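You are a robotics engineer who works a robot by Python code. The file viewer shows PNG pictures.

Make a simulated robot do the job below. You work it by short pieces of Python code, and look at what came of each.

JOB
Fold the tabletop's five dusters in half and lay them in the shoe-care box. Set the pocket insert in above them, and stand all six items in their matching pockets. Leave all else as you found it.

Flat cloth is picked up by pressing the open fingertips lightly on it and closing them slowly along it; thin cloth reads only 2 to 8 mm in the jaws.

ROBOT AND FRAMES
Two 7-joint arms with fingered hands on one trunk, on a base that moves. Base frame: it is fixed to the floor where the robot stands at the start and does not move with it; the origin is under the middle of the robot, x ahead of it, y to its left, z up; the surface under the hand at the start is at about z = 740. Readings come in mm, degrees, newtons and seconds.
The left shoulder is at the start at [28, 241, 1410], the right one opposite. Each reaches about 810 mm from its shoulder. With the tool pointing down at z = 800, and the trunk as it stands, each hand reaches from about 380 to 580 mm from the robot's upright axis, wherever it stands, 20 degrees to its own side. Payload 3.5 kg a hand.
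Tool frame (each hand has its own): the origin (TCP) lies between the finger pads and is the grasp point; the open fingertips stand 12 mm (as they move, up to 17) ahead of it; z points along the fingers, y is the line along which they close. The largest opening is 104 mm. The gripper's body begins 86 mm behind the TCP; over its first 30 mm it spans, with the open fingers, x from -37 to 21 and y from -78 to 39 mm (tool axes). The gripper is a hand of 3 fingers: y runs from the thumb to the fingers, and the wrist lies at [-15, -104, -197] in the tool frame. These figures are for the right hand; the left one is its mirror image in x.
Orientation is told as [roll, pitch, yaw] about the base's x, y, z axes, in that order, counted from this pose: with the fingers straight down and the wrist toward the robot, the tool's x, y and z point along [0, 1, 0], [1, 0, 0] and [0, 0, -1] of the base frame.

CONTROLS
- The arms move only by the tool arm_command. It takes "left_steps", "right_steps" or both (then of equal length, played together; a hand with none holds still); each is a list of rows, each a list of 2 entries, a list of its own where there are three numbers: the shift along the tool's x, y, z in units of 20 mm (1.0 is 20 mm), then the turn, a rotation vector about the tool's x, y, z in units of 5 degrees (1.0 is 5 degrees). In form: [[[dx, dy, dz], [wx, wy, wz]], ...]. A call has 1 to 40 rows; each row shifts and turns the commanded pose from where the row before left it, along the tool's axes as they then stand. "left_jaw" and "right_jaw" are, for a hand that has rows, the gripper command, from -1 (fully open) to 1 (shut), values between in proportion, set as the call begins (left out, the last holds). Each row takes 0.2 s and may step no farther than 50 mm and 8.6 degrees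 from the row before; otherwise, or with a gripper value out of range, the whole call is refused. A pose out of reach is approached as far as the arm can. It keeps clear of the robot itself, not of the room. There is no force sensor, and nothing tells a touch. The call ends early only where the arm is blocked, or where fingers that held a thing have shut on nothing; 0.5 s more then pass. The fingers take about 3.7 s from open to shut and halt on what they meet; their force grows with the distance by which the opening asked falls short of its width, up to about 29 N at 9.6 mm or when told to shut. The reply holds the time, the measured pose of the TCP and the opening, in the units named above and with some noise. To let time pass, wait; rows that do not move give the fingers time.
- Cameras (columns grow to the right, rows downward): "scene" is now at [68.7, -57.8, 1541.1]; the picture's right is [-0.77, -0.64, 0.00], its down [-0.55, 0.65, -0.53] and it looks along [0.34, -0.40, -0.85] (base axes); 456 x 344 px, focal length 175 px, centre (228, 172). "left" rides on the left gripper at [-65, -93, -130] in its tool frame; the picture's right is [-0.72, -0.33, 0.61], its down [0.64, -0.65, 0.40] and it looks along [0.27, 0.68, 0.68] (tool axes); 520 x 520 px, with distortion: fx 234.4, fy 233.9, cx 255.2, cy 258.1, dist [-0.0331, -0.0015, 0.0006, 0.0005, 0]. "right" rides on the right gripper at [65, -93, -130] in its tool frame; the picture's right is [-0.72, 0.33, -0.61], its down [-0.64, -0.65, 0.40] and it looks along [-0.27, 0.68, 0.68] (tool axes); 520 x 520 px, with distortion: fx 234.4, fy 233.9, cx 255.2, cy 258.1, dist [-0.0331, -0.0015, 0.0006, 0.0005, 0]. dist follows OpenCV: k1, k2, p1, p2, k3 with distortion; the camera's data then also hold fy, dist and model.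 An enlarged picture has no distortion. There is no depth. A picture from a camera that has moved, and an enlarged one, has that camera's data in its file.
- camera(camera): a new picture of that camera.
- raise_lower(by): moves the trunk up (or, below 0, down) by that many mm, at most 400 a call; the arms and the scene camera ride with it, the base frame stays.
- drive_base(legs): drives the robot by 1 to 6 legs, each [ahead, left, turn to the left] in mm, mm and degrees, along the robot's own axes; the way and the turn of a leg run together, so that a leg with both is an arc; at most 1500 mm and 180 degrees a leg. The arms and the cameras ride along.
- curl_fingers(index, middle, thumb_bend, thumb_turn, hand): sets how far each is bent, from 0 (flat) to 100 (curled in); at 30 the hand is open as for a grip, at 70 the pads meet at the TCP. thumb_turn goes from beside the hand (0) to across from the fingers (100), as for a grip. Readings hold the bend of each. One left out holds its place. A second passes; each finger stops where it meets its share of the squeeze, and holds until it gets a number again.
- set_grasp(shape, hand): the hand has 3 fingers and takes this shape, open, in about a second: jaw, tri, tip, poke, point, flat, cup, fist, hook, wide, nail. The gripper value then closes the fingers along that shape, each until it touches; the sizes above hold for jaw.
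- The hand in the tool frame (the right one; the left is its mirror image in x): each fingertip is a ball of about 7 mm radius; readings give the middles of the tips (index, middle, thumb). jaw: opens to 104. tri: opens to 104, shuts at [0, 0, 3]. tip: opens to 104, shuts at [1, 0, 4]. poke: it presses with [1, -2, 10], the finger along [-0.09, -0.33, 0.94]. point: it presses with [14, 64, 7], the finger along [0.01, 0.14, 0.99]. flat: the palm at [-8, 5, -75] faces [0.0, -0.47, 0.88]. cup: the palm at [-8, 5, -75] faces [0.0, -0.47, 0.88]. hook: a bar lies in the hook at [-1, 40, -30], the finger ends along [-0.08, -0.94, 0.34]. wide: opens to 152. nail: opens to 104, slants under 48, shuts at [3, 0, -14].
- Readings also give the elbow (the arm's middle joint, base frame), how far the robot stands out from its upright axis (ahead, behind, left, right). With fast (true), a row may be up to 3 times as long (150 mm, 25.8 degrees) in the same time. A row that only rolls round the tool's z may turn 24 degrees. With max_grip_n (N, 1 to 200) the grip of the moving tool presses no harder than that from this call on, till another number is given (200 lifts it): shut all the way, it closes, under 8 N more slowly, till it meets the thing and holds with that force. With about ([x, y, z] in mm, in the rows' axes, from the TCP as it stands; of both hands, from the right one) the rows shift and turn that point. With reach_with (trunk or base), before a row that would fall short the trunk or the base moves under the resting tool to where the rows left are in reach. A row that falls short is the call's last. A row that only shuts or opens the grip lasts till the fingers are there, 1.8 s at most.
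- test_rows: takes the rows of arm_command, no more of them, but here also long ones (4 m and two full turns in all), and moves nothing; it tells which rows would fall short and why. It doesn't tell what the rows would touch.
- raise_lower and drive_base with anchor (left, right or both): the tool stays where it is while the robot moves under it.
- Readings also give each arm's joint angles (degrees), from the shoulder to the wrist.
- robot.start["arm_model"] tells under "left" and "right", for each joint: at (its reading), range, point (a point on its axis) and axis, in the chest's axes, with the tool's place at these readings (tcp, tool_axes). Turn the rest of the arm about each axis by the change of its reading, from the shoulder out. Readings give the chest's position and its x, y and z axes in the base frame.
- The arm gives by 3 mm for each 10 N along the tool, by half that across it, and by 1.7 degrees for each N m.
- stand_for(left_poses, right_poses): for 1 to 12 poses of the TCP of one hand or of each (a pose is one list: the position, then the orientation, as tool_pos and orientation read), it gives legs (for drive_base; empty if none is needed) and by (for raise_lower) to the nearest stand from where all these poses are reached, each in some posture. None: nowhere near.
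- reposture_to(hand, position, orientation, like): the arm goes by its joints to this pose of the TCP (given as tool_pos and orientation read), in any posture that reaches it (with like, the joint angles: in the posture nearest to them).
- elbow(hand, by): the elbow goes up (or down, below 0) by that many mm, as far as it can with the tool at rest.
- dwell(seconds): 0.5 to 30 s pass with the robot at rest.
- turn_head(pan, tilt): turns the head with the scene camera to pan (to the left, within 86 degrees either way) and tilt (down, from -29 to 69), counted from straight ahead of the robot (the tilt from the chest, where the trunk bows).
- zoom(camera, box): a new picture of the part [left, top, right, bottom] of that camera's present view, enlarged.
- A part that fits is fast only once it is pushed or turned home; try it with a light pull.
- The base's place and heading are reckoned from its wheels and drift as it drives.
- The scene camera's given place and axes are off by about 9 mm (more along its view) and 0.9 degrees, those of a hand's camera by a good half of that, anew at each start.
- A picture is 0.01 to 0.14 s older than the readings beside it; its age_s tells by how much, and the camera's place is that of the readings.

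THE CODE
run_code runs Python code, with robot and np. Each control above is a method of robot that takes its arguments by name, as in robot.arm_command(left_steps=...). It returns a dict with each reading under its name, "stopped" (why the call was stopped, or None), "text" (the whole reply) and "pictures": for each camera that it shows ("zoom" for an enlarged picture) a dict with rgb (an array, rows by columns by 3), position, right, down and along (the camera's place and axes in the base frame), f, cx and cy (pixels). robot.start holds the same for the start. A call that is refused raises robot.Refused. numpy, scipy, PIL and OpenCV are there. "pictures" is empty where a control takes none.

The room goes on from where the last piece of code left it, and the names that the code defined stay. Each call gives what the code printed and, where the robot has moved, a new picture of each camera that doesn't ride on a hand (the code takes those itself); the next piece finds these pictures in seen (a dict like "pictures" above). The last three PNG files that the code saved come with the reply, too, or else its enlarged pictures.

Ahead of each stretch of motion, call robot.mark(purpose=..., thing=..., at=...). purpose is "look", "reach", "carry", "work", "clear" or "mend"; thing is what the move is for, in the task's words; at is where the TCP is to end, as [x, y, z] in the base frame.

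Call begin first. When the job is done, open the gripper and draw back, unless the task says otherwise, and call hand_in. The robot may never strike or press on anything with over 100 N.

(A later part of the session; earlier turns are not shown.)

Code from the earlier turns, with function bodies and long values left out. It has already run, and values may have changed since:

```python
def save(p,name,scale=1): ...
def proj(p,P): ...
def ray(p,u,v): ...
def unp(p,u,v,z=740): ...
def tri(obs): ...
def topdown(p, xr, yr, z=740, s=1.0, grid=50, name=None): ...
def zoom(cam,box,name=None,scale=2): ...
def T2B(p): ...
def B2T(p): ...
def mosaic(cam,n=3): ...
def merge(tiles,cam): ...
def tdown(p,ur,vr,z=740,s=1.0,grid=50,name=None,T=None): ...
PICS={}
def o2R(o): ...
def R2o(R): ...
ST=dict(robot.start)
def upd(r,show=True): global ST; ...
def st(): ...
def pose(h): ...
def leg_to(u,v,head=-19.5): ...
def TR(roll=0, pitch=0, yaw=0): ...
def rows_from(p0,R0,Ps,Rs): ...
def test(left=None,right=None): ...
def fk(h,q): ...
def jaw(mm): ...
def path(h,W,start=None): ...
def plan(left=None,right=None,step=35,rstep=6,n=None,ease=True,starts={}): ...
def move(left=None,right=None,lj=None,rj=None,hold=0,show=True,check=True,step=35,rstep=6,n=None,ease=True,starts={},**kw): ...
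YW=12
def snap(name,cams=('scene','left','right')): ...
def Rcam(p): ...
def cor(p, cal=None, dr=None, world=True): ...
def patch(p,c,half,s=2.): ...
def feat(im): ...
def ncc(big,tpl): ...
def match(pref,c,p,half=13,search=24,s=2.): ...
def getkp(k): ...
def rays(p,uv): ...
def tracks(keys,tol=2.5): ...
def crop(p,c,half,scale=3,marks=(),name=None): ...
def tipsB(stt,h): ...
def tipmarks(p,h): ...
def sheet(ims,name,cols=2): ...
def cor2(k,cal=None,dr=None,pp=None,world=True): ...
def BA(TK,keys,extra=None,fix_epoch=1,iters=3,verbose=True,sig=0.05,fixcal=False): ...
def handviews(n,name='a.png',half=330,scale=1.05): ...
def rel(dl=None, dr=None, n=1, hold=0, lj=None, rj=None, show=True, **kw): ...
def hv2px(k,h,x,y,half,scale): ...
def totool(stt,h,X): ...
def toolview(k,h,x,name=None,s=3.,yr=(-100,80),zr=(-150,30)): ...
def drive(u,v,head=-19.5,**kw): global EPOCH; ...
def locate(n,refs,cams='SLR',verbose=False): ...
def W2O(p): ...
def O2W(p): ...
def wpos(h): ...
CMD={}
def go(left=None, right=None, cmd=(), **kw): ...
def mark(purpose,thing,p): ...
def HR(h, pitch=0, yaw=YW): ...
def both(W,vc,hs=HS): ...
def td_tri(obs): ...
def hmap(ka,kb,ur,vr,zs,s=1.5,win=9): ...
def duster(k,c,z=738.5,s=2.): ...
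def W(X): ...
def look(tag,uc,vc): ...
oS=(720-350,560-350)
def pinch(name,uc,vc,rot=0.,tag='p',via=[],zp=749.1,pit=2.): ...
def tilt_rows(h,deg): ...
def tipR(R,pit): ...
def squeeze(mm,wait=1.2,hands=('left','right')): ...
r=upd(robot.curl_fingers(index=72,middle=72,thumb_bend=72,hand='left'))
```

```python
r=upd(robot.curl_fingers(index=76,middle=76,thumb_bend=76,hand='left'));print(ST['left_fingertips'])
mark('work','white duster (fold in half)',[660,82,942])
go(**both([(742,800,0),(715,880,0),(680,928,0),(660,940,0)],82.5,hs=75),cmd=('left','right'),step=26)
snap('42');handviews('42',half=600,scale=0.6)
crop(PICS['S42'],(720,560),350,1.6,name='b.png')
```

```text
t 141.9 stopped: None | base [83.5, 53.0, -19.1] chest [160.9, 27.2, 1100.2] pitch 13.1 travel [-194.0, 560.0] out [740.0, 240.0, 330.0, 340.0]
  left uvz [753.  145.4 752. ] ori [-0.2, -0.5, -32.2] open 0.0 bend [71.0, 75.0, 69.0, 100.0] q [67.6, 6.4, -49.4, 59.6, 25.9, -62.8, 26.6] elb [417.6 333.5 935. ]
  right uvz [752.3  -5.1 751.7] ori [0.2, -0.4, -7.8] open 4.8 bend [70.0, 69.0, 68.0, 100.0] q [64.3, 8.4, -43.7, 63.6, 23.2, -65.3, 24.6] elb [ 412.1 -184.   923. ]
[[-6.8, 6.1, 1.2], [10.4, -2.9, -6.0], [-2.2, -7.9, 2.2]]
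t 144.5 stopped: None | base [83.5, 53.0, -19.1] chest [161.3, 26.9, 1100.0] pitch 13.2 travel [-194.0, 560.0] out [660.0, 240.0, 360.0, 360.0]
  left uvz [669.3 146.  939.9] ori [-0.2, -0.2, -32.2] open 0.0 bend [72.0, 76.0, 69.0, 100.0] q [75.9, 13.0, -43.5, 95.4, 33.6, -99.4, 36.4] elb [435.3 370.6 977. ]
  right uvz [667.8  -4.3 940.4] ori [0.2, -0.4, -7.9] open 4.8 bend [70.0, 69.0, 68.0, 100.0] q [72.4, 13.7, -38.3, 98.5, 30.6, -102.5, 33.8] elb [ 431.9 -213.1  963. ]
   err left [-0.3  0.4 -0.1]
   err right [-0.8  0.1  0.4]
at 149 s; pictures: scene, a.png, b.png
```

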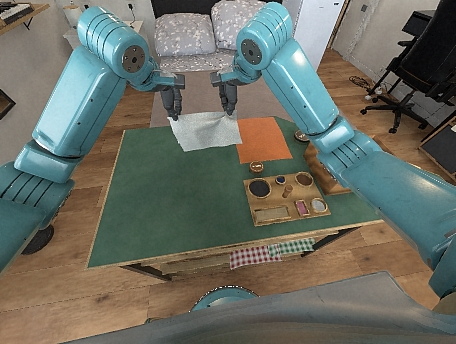

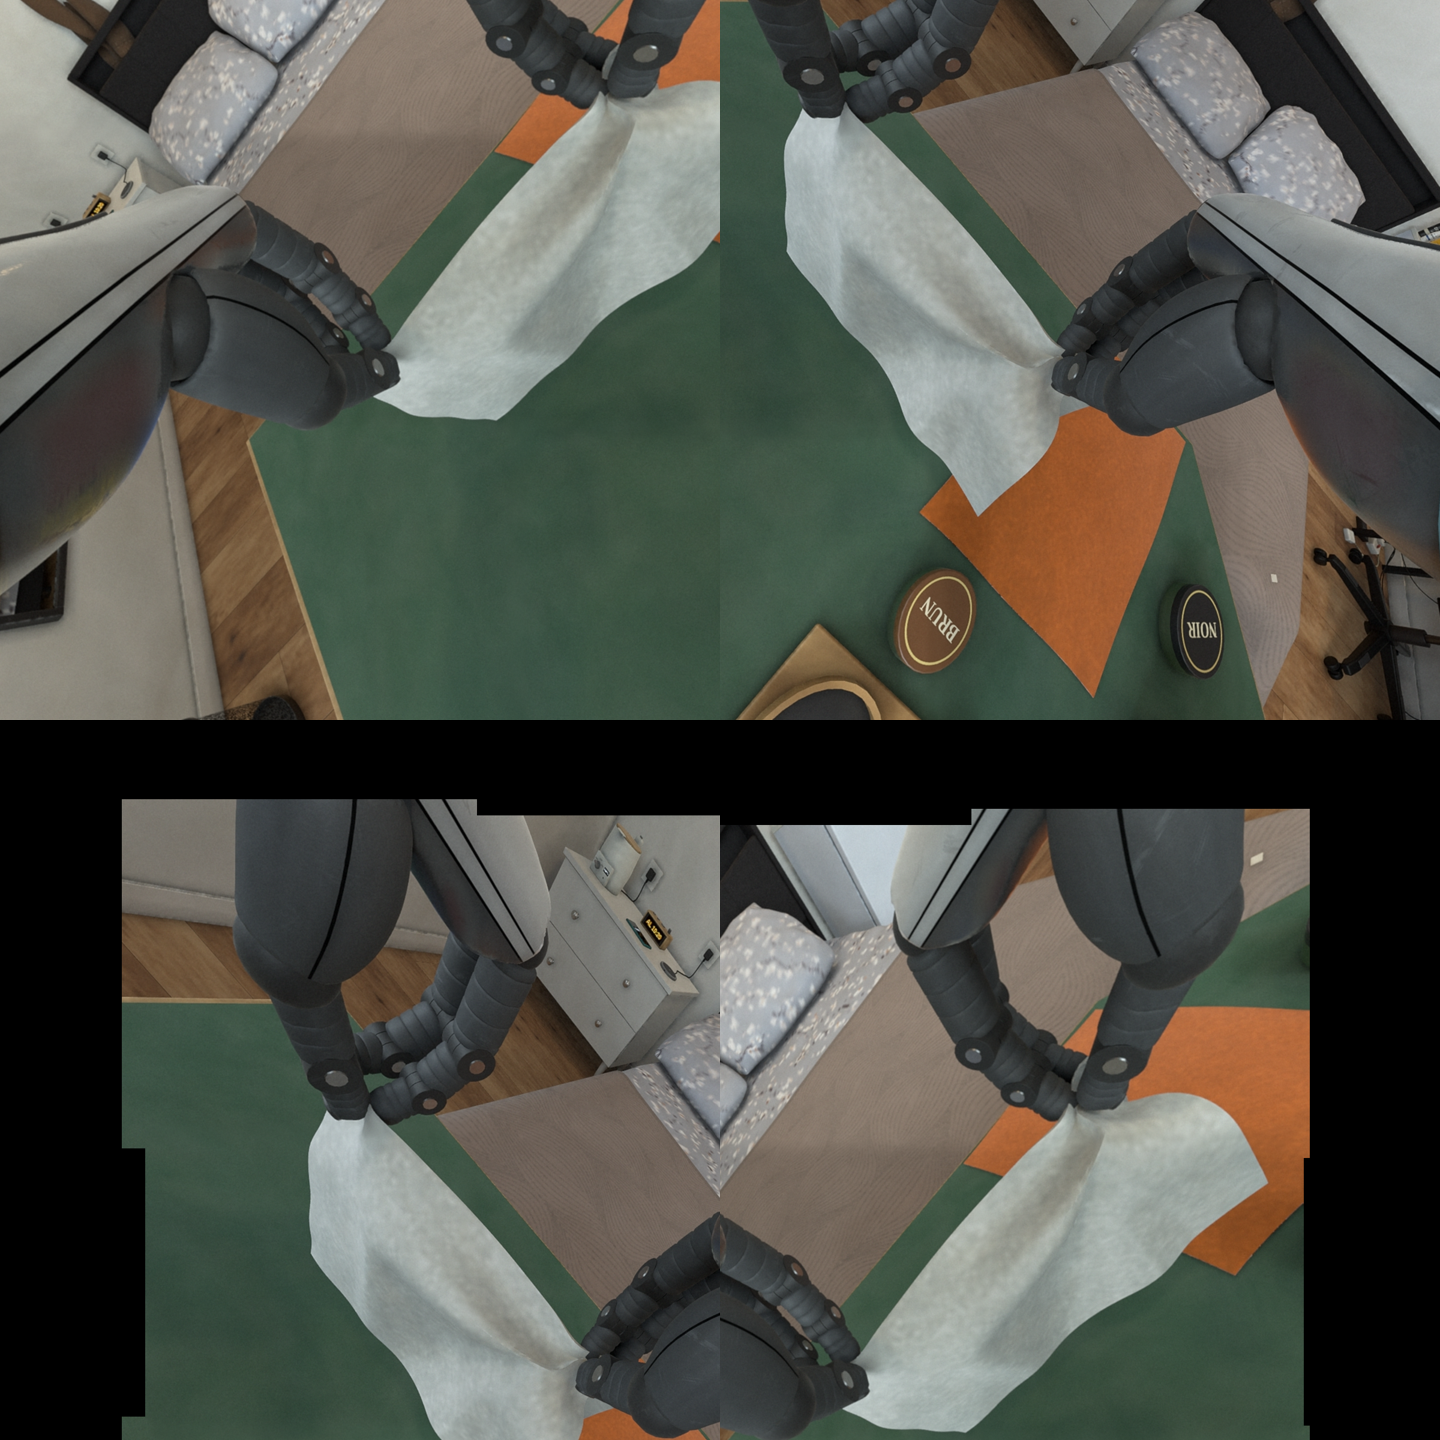

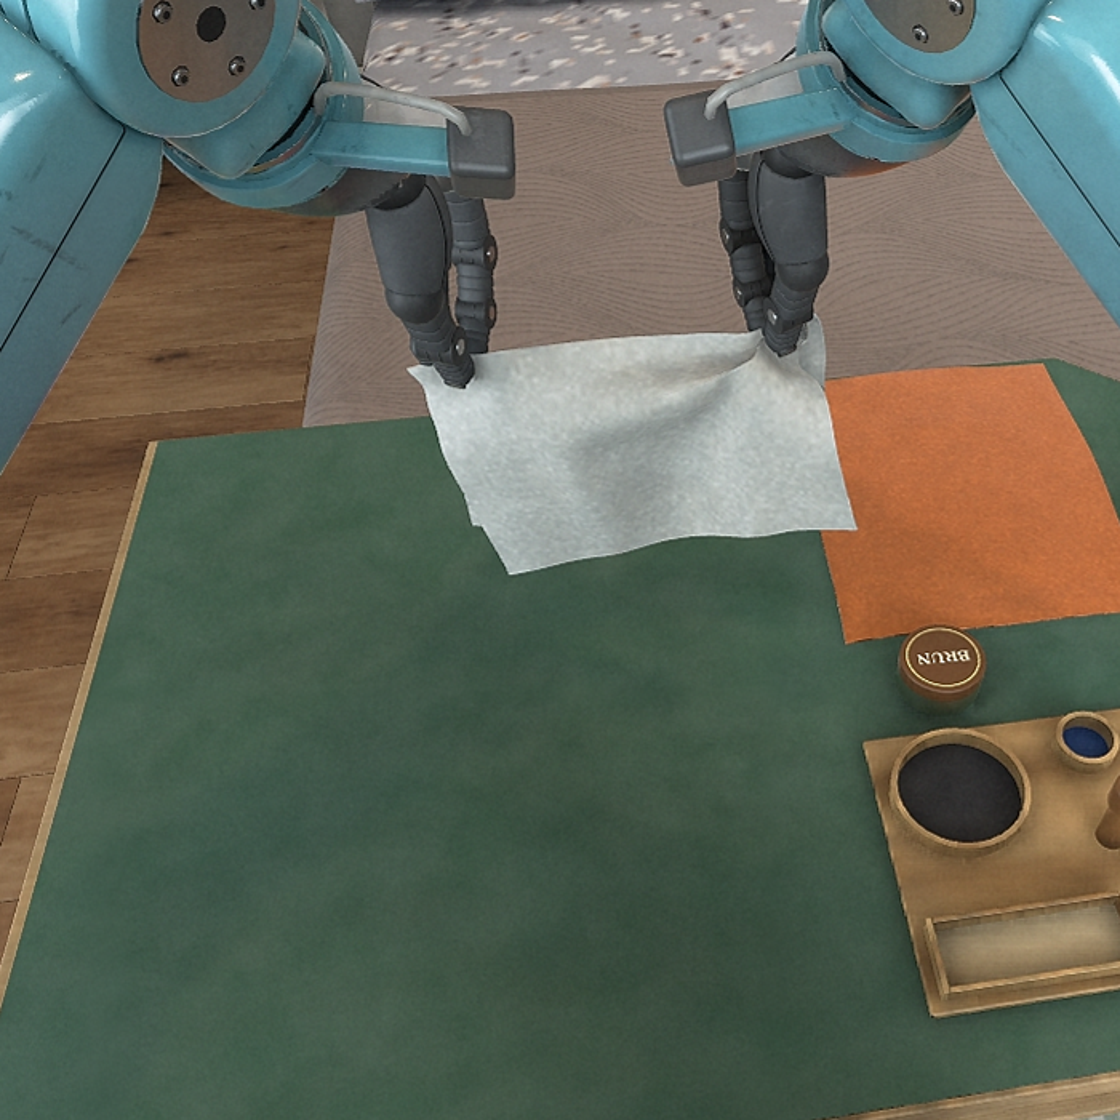

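```python
for n,h,a,b,c in(('near left','left',(497,420),(311,533),(510,574)),('near right','right',(547,462),(257,516),(857,528))):
    X,r=tri([hv2px('L42',h,*a,600,.6),hv2px('R42',h,*b,600,.6),(cor2('S42'),oS[0]+c[0]/1.6,oS[1]+c[1]/1.6)]);print(n,W(X),r)
q=cor2('S42');o=W(q['position']);d=W(ray(q,oS[0]+472/1.6,oS[1]+524/1.6))
for uu in(650,665,680,695): print('far left if u',uu,o+d*(uu-o[0])/d[0])
print(wpos('left'),wpos('right'))
crop(PICS['S42'],(oS[0]+400,oS[1]+280),170,3.5,name='b.png')
```

```text
near left [656.8 158.4 792.2] [0.9 0.9 0.4]
near right [616.4 -31.  841.7] [1.7 0.6 1.9]
far left if u 650 [650.  169.5 839.5]
far left if u 665 [665.  172.6 825.2]
far left if u 680 [680.  175.8 811. ]
far left if u 695 [695.  179.  796.7]
[659.7 157.9 939.9] [659.2   7.6 940.4]
at 149 s; pictures: b.png
```

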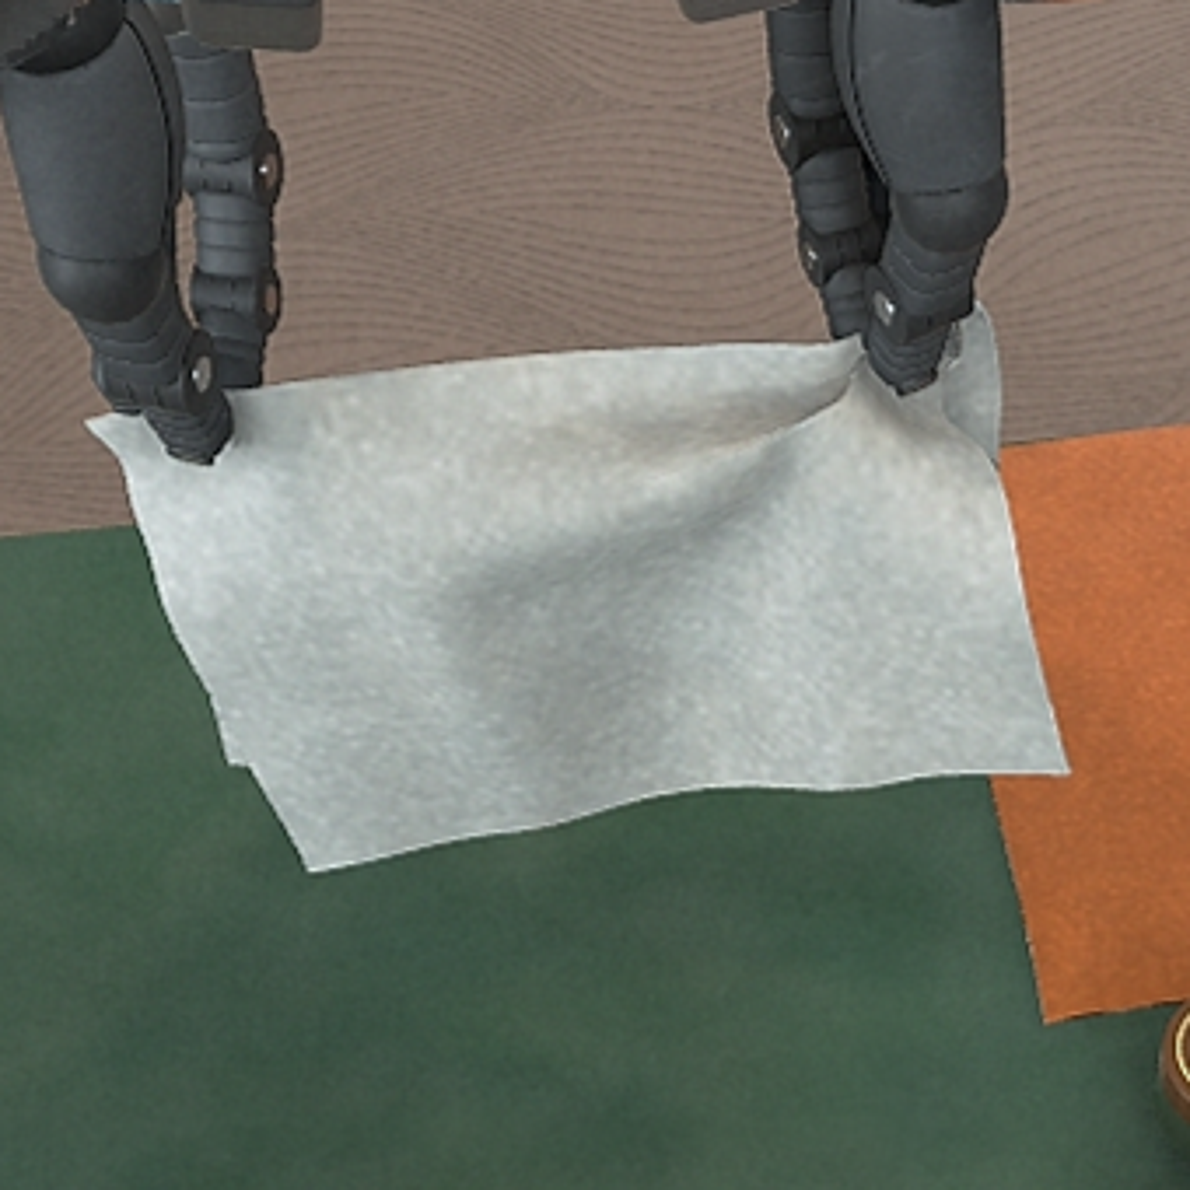

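```python
mark('mend','white duster',[725,135,764])
L=both([(590,920,5),(565,897,5),(590,868,3),(660,842,0),(702,795,0),(725,764,0)],135,hs=75)
for h in L: L[h][0][0][1]-=20
go(**L,step=24)
snap('43');handviews('43',half=600,scale=0.6)
sheet([tdown(cor2(k+'43'),(580,780),(10,260),z=741,s=2,grid=20) for k in 'SLR'],'b.png',3)
```

```text
t 152.9 stopped: None | base [83.5, 53.0, -19.2] chest [161.1, 27.0, 1100.3] pitch 13.1 travel [-194.0, 560.0] out [720.0, 240.0, 380.0, 320.0]
  left uvz [734.5 198.1 764. ] ori [0.5, 0.0, -31.8] open 0.0 bend [72.0, 76.0, 69.0, 100.0] q [64.0, 15.7, -47.0, 72.8, 28.4, -68.4, 25.7] elb [402.1 383.2 924. ]
  right uvz [733.9  46.7 763.1] ori [-0.1, 0.2, -8.0] open 4.8 bend [70.0, 69.0, 68.0, 100.0] q [66.8, 5.0, -50.6, 65.4, 22.2, -69.1, 33.3] elb [ 418.6 -163.6  931. ]
   err left [-0.4  0.5  0. ]
   err right [ 0.  -1.  -0.9]
at 153 s; pictures: scene, a.png, b.png
```

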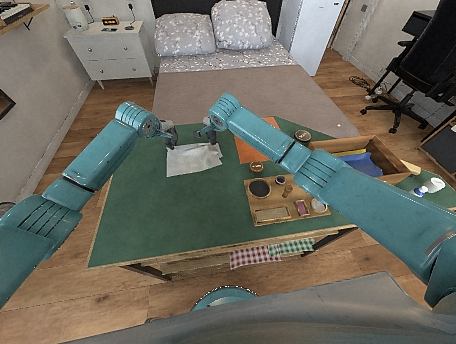

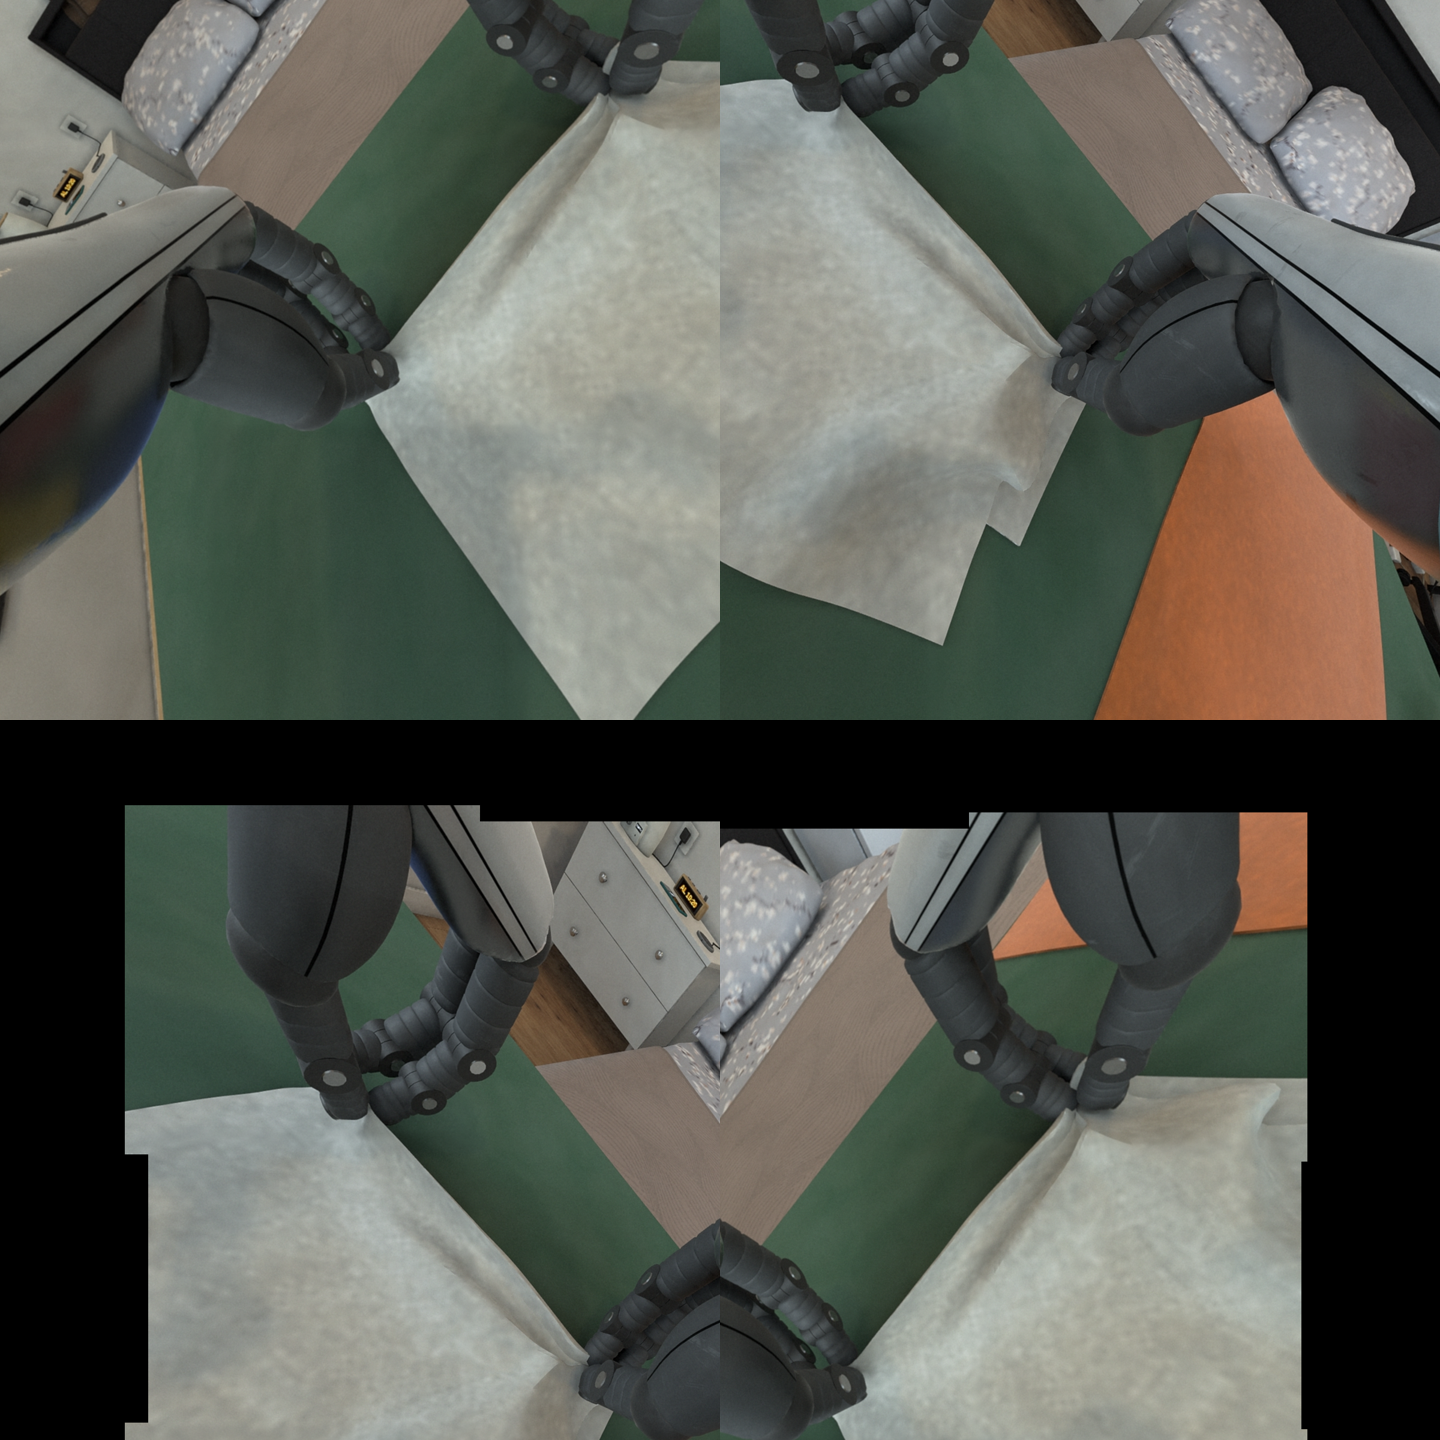

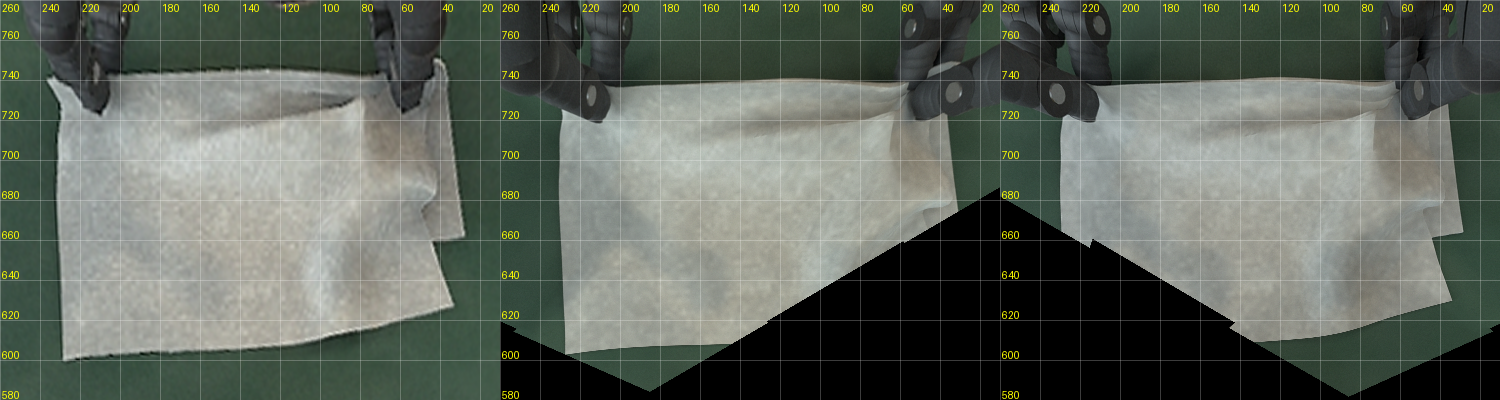

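```python
r=rel([0,0,7],[0,0,8],hold=7,lj=jaw(48),rj=jaw(48))
snap('44');handviews('44',half=420,scale=0.8)
sheet([tdown(cor2(k+'44'),(580,780),(10,260),z=741,s=2,grid=20) for k in 'SLR'],'b.png',3)
print(wpos('left'),wpos('right'))
```

```text
t 154.6 stopped: None | base [83.5, 53.0, -19.1] chest [161.3, 26.9, 1100.2] pitch 13.2 travel [-194.0, 560.0] out [740.0, 240.0, 380.0, 320.0]
  left uvz [735.  198.8 770.8] ori [0.5, 0.0, -31.8] open 48.0 bend [52.0, 52.0, 51.0, 100.0] q [64.5, 15.9, -46.7, 73.4, 28.6, -69.3, 25.7] elb [403.1 383.6 926. ]
  right uvz [733.7  47.  770.8] ori [-0.1, 0.2, -8.0] open 46.8 bend [51.0, 52.0, 52.0, 100.0] q [67.3, 5.1, -50.4, 66.3, 22.4, -70.3, 33.3] elb [ 419.9 -164.3  933. ]
  tips [[-5.5, 30.2, 4.4], [11.1, 30.8, 3.8], [0.0, -32.2, 3.0]] [[6.4, 30.7, 4.7], [-10.5, 31.0, 4.4], [0.2, -33.1, 2.6]]
[725.1 211.1 770.8] [724.8  59.4 770.8]
at 155 s; pictures: scene, a.png, b.png
```

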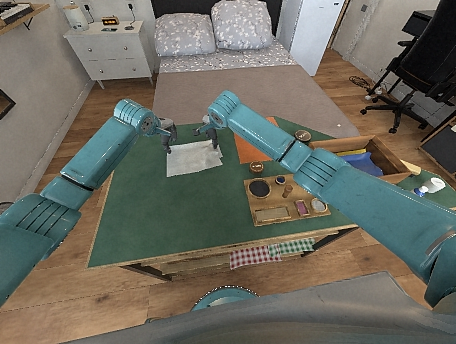

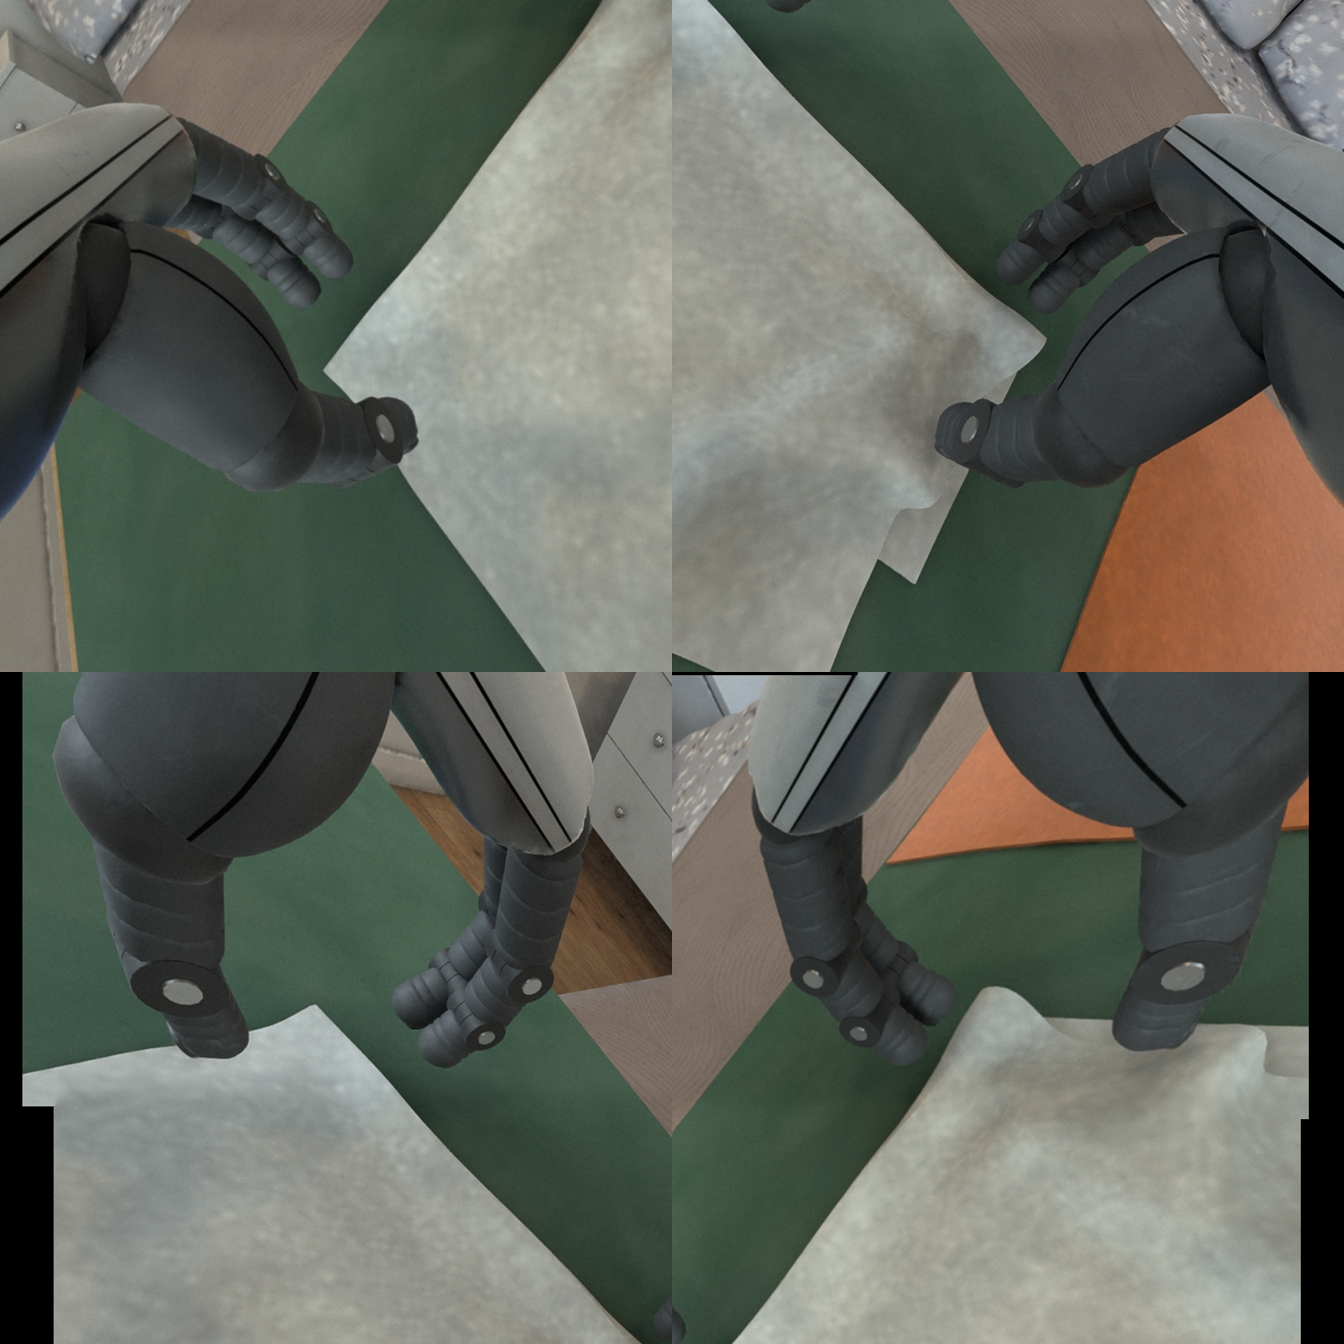

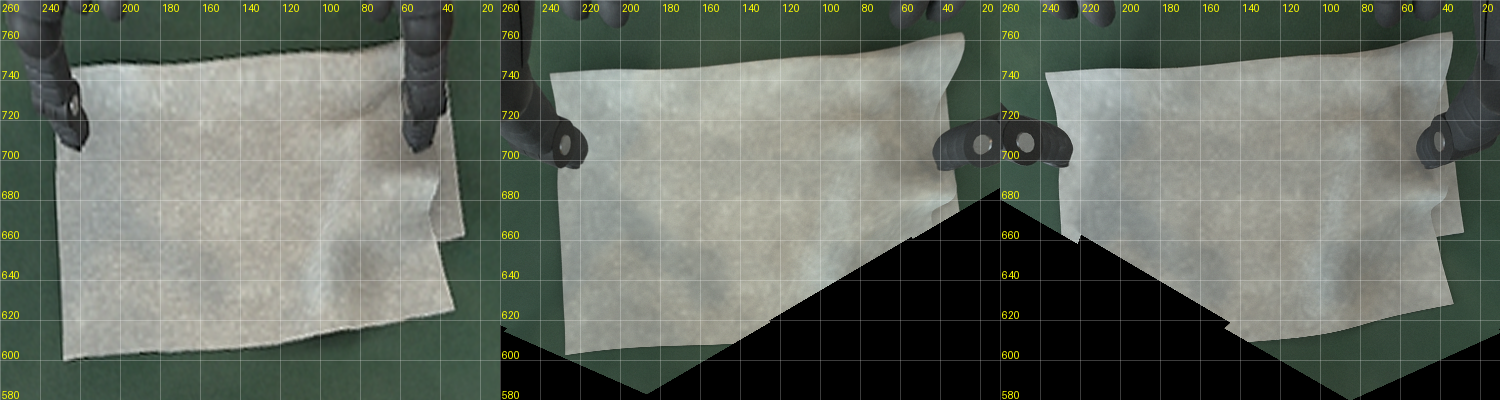

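```python
Rl,Rr=TR(0,0,-YW+5),TR(0,0,YW+5)
go(left=[([734,210,768],Rl),([734,210,757],Rl),([734,210,750.8],Rl)],right=[([749,63,769],Rr),([749,63,757],Rr),([749,63,750.8],Rr)],step=10,rstep=3)
print(ST['left_fingertips'],ST['right_fingertips'])
snap('45',('left','right'));handviews('45',half=420,scale=0.6,name='c.png')
r=rel([0,0,0],[0,0,0],hold=0,lj=jaw(30),rj=jaw(30))
snap('46');handviews('46',half=420,scale=0.8)
sheet([tdown(cor2(k+'46'),(580,780),(10,260),z=741,s=2,grid=20) for k in 'SLR'],'b.png',3)
```

```text
t 156.3 stopped: None | base [83.5, 53.0, -19.2] chest [160.4, 27.2, 1100.5] pitch 13.1 travel [-194.0, 560.0] out [760.0, 240.0, 370.0, 310.0]
  left uvz [743.8 197.  753.1] ori [-0.5, 0.1, -26.9] open 48.0 bend [52.0, 52.0, 51.0, 100.0] q [64.1, 13.2, -46.5, 68.1, 25.1, -67.0, 29.8] elb [404.6 370.3 923. ]
  right uvz [758.2  50.5 753.1] ori [-0.1, 0.3, -2.7] open 46.8 bend [51.0, 52.0, 52.0, 100.0] q [70.4, 1.3, -49.7, 51.8, 27.3, -60.6, 22.6] elb [ 428.7 -144.2  948. ]
   err left [-0.1 -0.6  2.3]
   err right [0.3 0.  2.3]
[[-5.5, 30.2, 4.4], [11.1, 30.8, 3.8], [0.0, -32.2, 3.0]] [[6.4, 30.7, 4.7], [-10.5, 31.0, 4.4], [0.2, -33.1, 2.6]]
t 158.0 stopped: None | base [83.5, 53.0, -19.2] chest [160.7, 27.1, 1100.3] pitch 13.1 travel [-194.0, 560.0] out [760.0, 240.0, 370.0, 310.0]
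  left uvz [743.7 196.9 752.6] ori [-0.5, 0.1, -26.9] open 27.2 bend [63.0, 61.0, 60.0, 100.0] q [64.1, 13.2, -46.5, 68.2, 25.1, -67.1, 29.8] elb [404.6 370.3 923. ]
  right uvz [758.   50.7 752.7] ori [-0.1, 0.4, -2.7] open 30.4 bend [58.0, 58.0, 57.0, 100.0] q [70.4, 1.3, -49.7, 51.9, 27.3, -60.7, 22.6] elb [ 428.7 -144.2  948. ]
  tips [[-5.8, 18.7, 3.2], [11.3, 20.3, 4.8], [-1.0, -18.4, 2.7]] [[6.4, 23.5, 3.5], [-12.1, 22.5, 3.9], [0.3, -21.5, 1.7]]
at 158 s; pictures: scene, c.png, a.png, b.png
```

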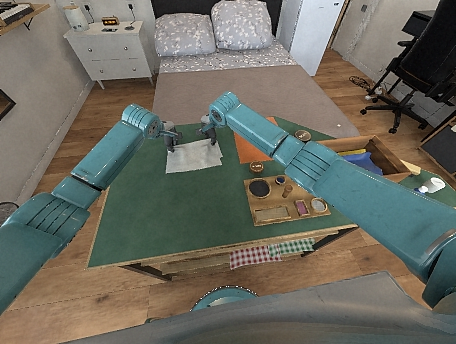

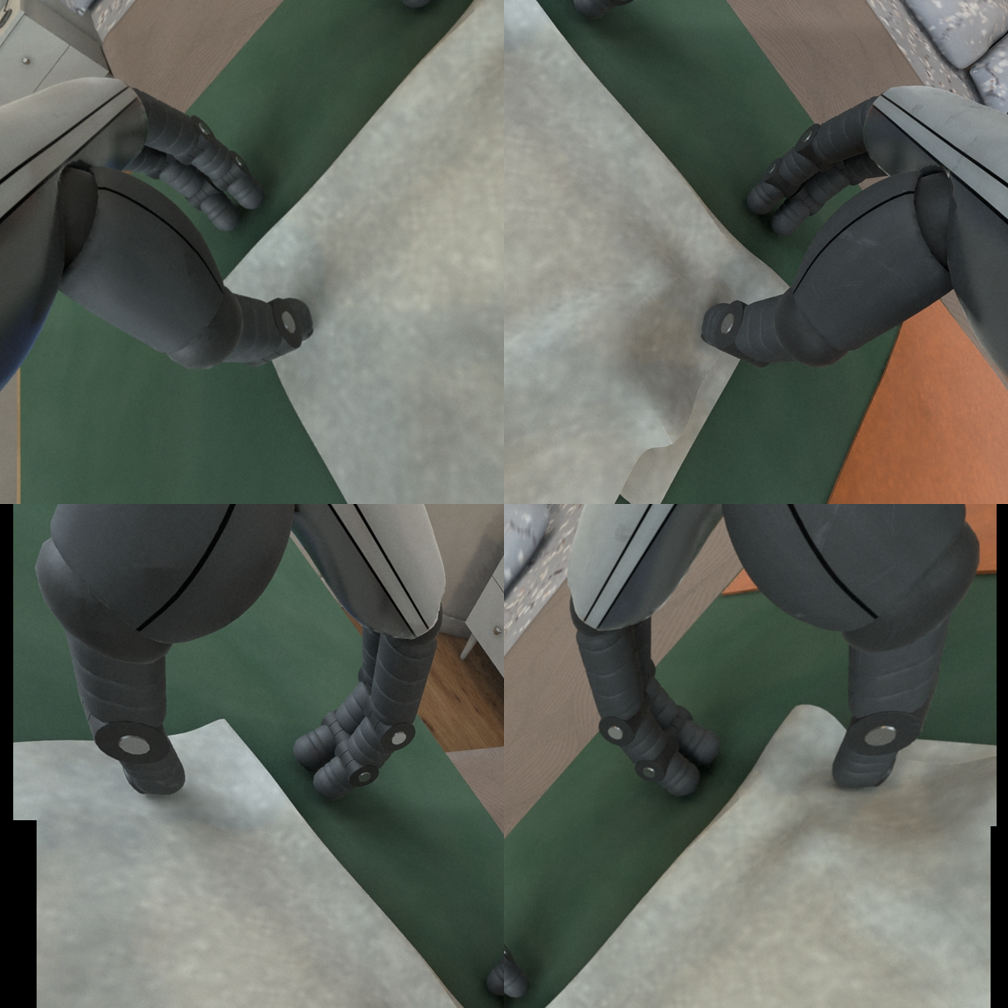

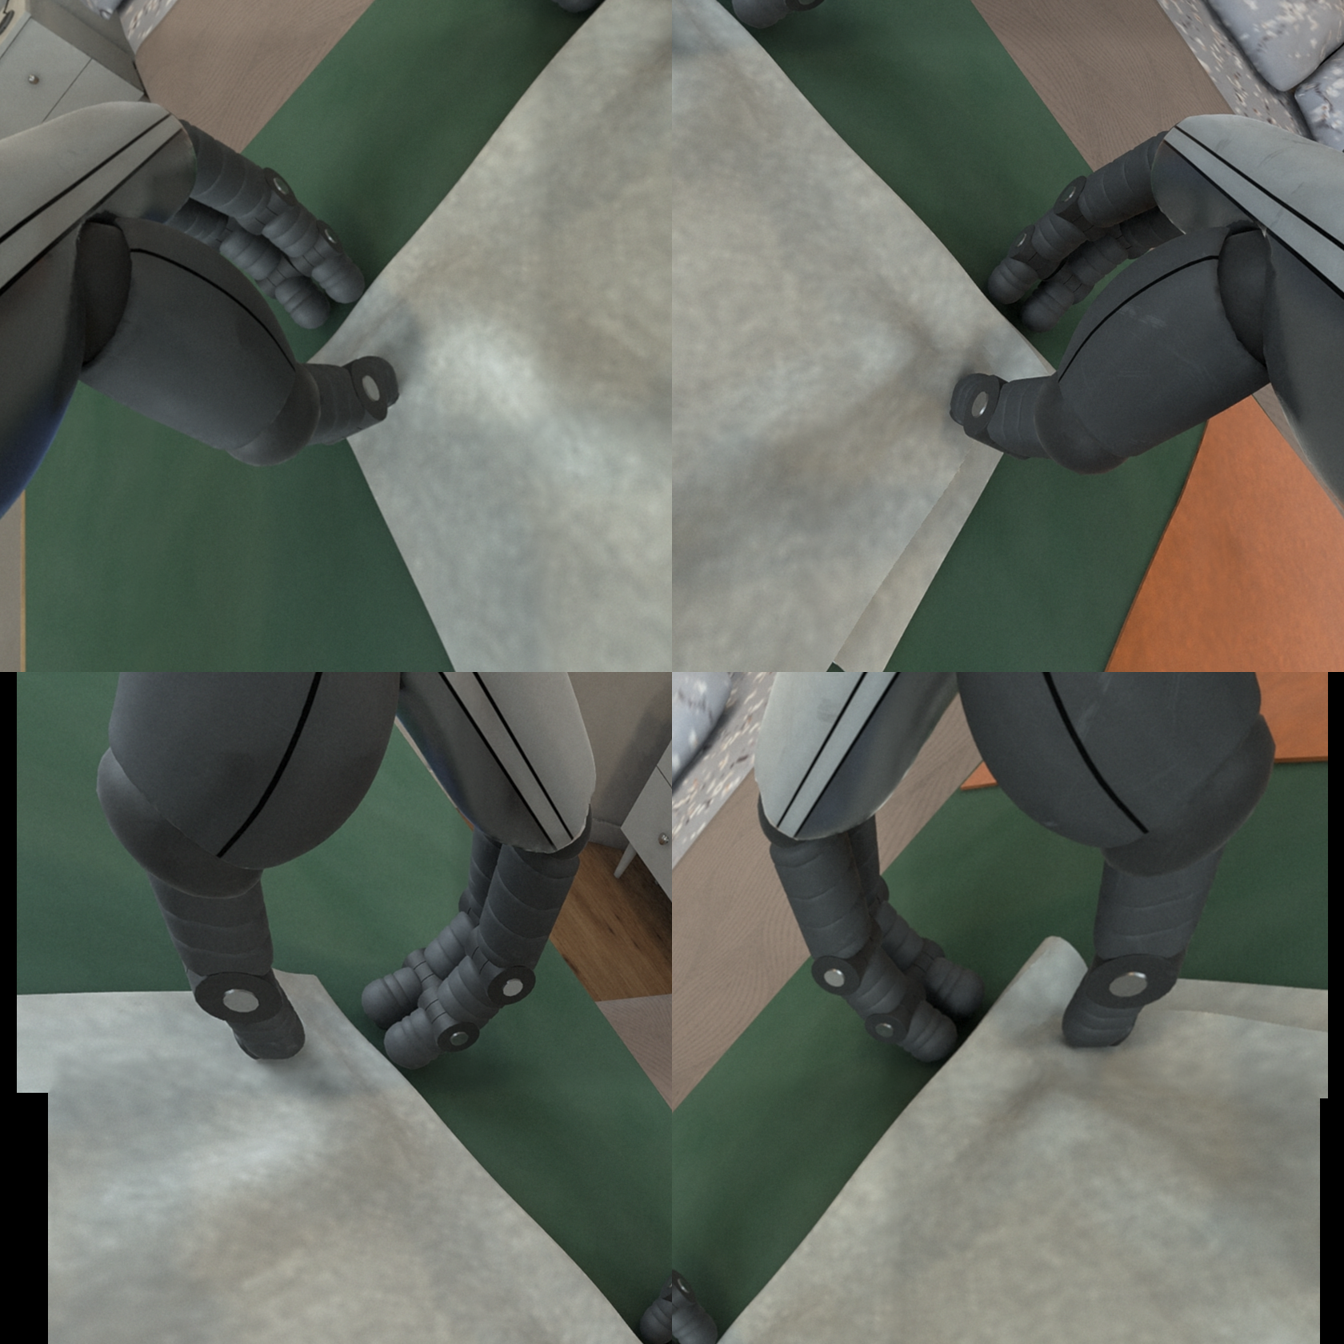

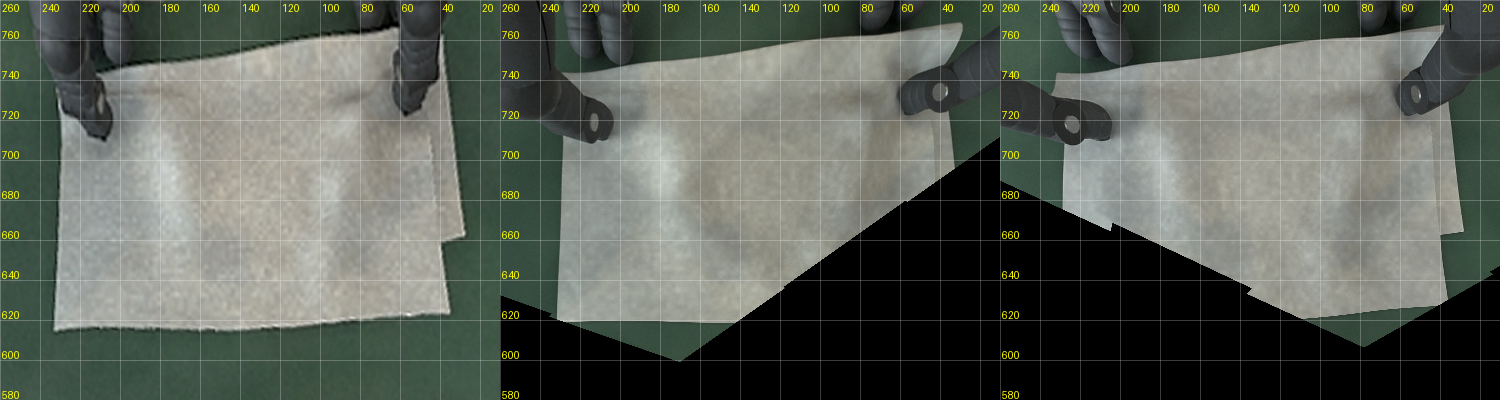

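```python
squeeze(0,0)
if max(ST['left_opening'],ST['right_opening'])>10: upd(robot.dwell(seconds=0.6))
print(ST['left_fingertips'],ST['right_fingertips'])
snap('47');handviews('47',half=420,scale=0.8)
sheet([tdown(cor2(k+'47'),(580,780),(10,260),z=741,s=2,grid=20) for k in 'SLR'],'b.png',3)
```

```text
t 160.2 stopped: None | base [83.5, 53.0, -19.2] chest [160.8, 27.0, 1100.3] pitch 13.1 travel [-194.0, 560.0] out [740.0, 240.0, 370.0, 310.0]
  left uvz [744.1 196.2 752.5] ori [-0.5, 0.0, -26.9] open 0.0 bend [73.0, 72.0, 67.0, 100.0] q [64.1, 13.2, -46.6, 68.2, 25.0, -66.9, 29.8] elb [404.6 370.3 923. ]
  right uvz [758.7  51.  753.5] ori [-0.1, 0.0, -2.7] open 0.0 bend [71.0, 72.0, 64.0, 100.0] q [70.3, 1.5, -49.7, 52.3, 27.1, -60.5, 22.8] elb [ 427.8 -144.5  947. ]
  tips [[-5.1, -2.2, 1.9], [10.8, 1.5, 3.5], [0.3, -8.9, 1.3]] [[6.1, -0.9, 2.9], [-11.9, 0.3, 3.9], [-0.7, -15.7, 3.6]]
[[-5.1, -2.2, 1.9], [10.8, 1.5, 3.5], [0.3, -8.9, 1.3]] [[6.1, -0.9, 2.9], [-11.9, 0.3, 3.9], [-0.7, -15.7, 3.6]]
at 161 s; pictures: scene, a.png, b.png
```

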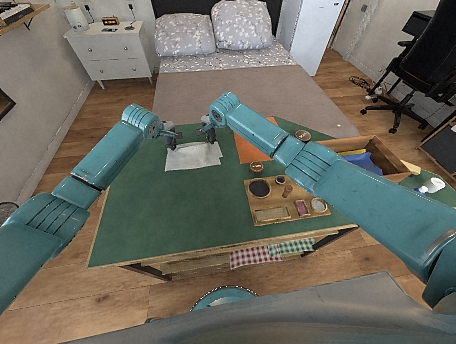

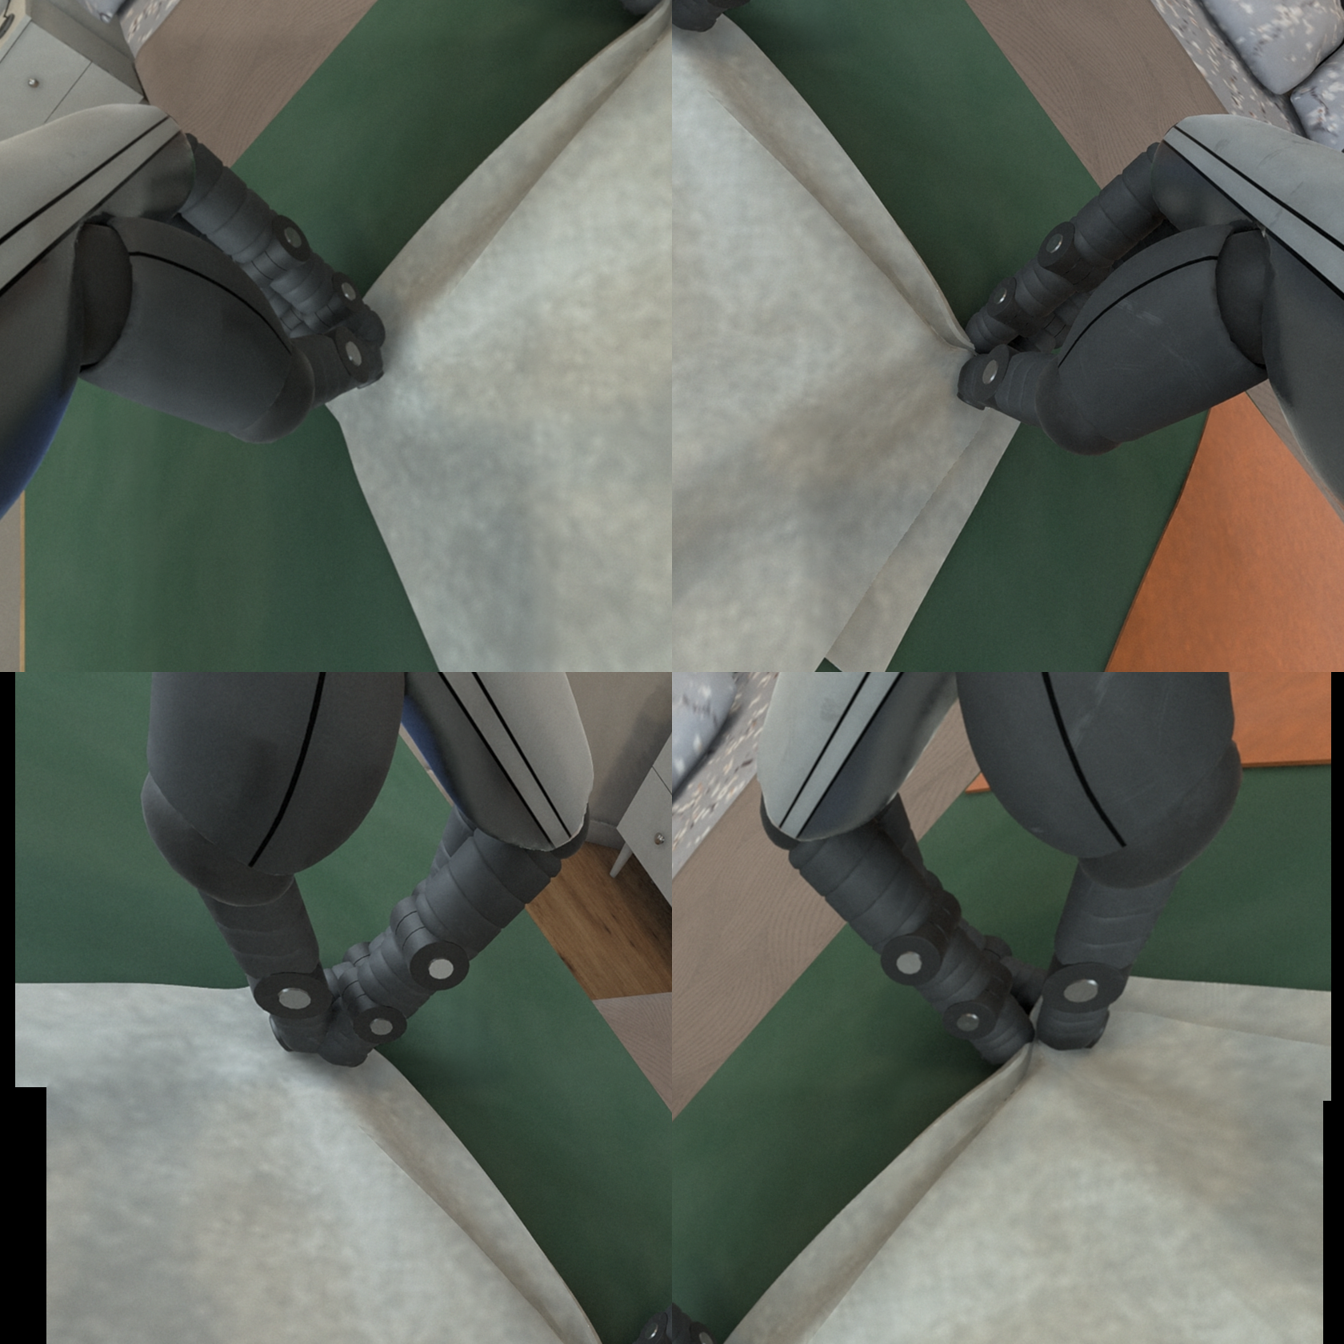

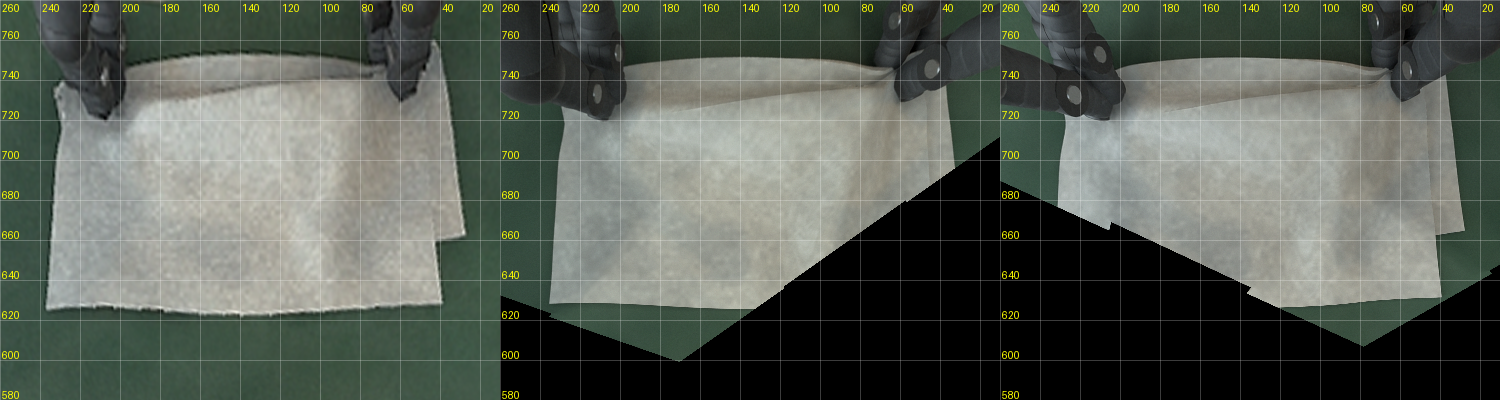

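```python
r=rel([0,0,16],None,n=2);CMD['left']=(CMD['left'][0]+[0,0,16],CMD['left'][1])
snap('48');handviews('48',half=420,scale=0.8)
sheet([tdown(cor2(k+'48'),(580,780),(10,260),z=741,s=2,grid=20) for k in 'SLR'],'b.png',3)
```

```text
t 161.8 stopped: None | base [83.5, 53.0, -19.1] chest [161.1, 27.1, 1100.3] pitch 13.1 travel [-194.0, 560.0] out [740.0, 240.0, 370.0, 310.0]
  left uvz [744.1 197.1 766.7] ori [-0.4, 0.1, -26.9] open 0.0 bend [72.0, 72.0, 68.0, 100.0] q [64.9, 13.5, -46.0, 69.8, 25.5, -69.2, 29.8] elb [407.1 372.2 927. ]
  right uvz [758.8  51.1 753.2] ori [-0.1, 0.0, -2.7] open 0.0 bend [71.0, 72.0, 64.0, 100.0] q [70.2, 1.5, -49.7, 52.4, 27.1, -60.5, 22.8] elb [ 427.8 -144.5  947. ]
  tips [[-5.4, -3.1, 2.6], [10.3, 0.1, 3.8], [0.3, -8.9, 1.3]] [[6.1, -0.9, 2.9], [-9.5, 0.6, 3.7], [-0.7, -15.7, 3.6]]
at 167 s; pictures: scene, a.png, b.png
```

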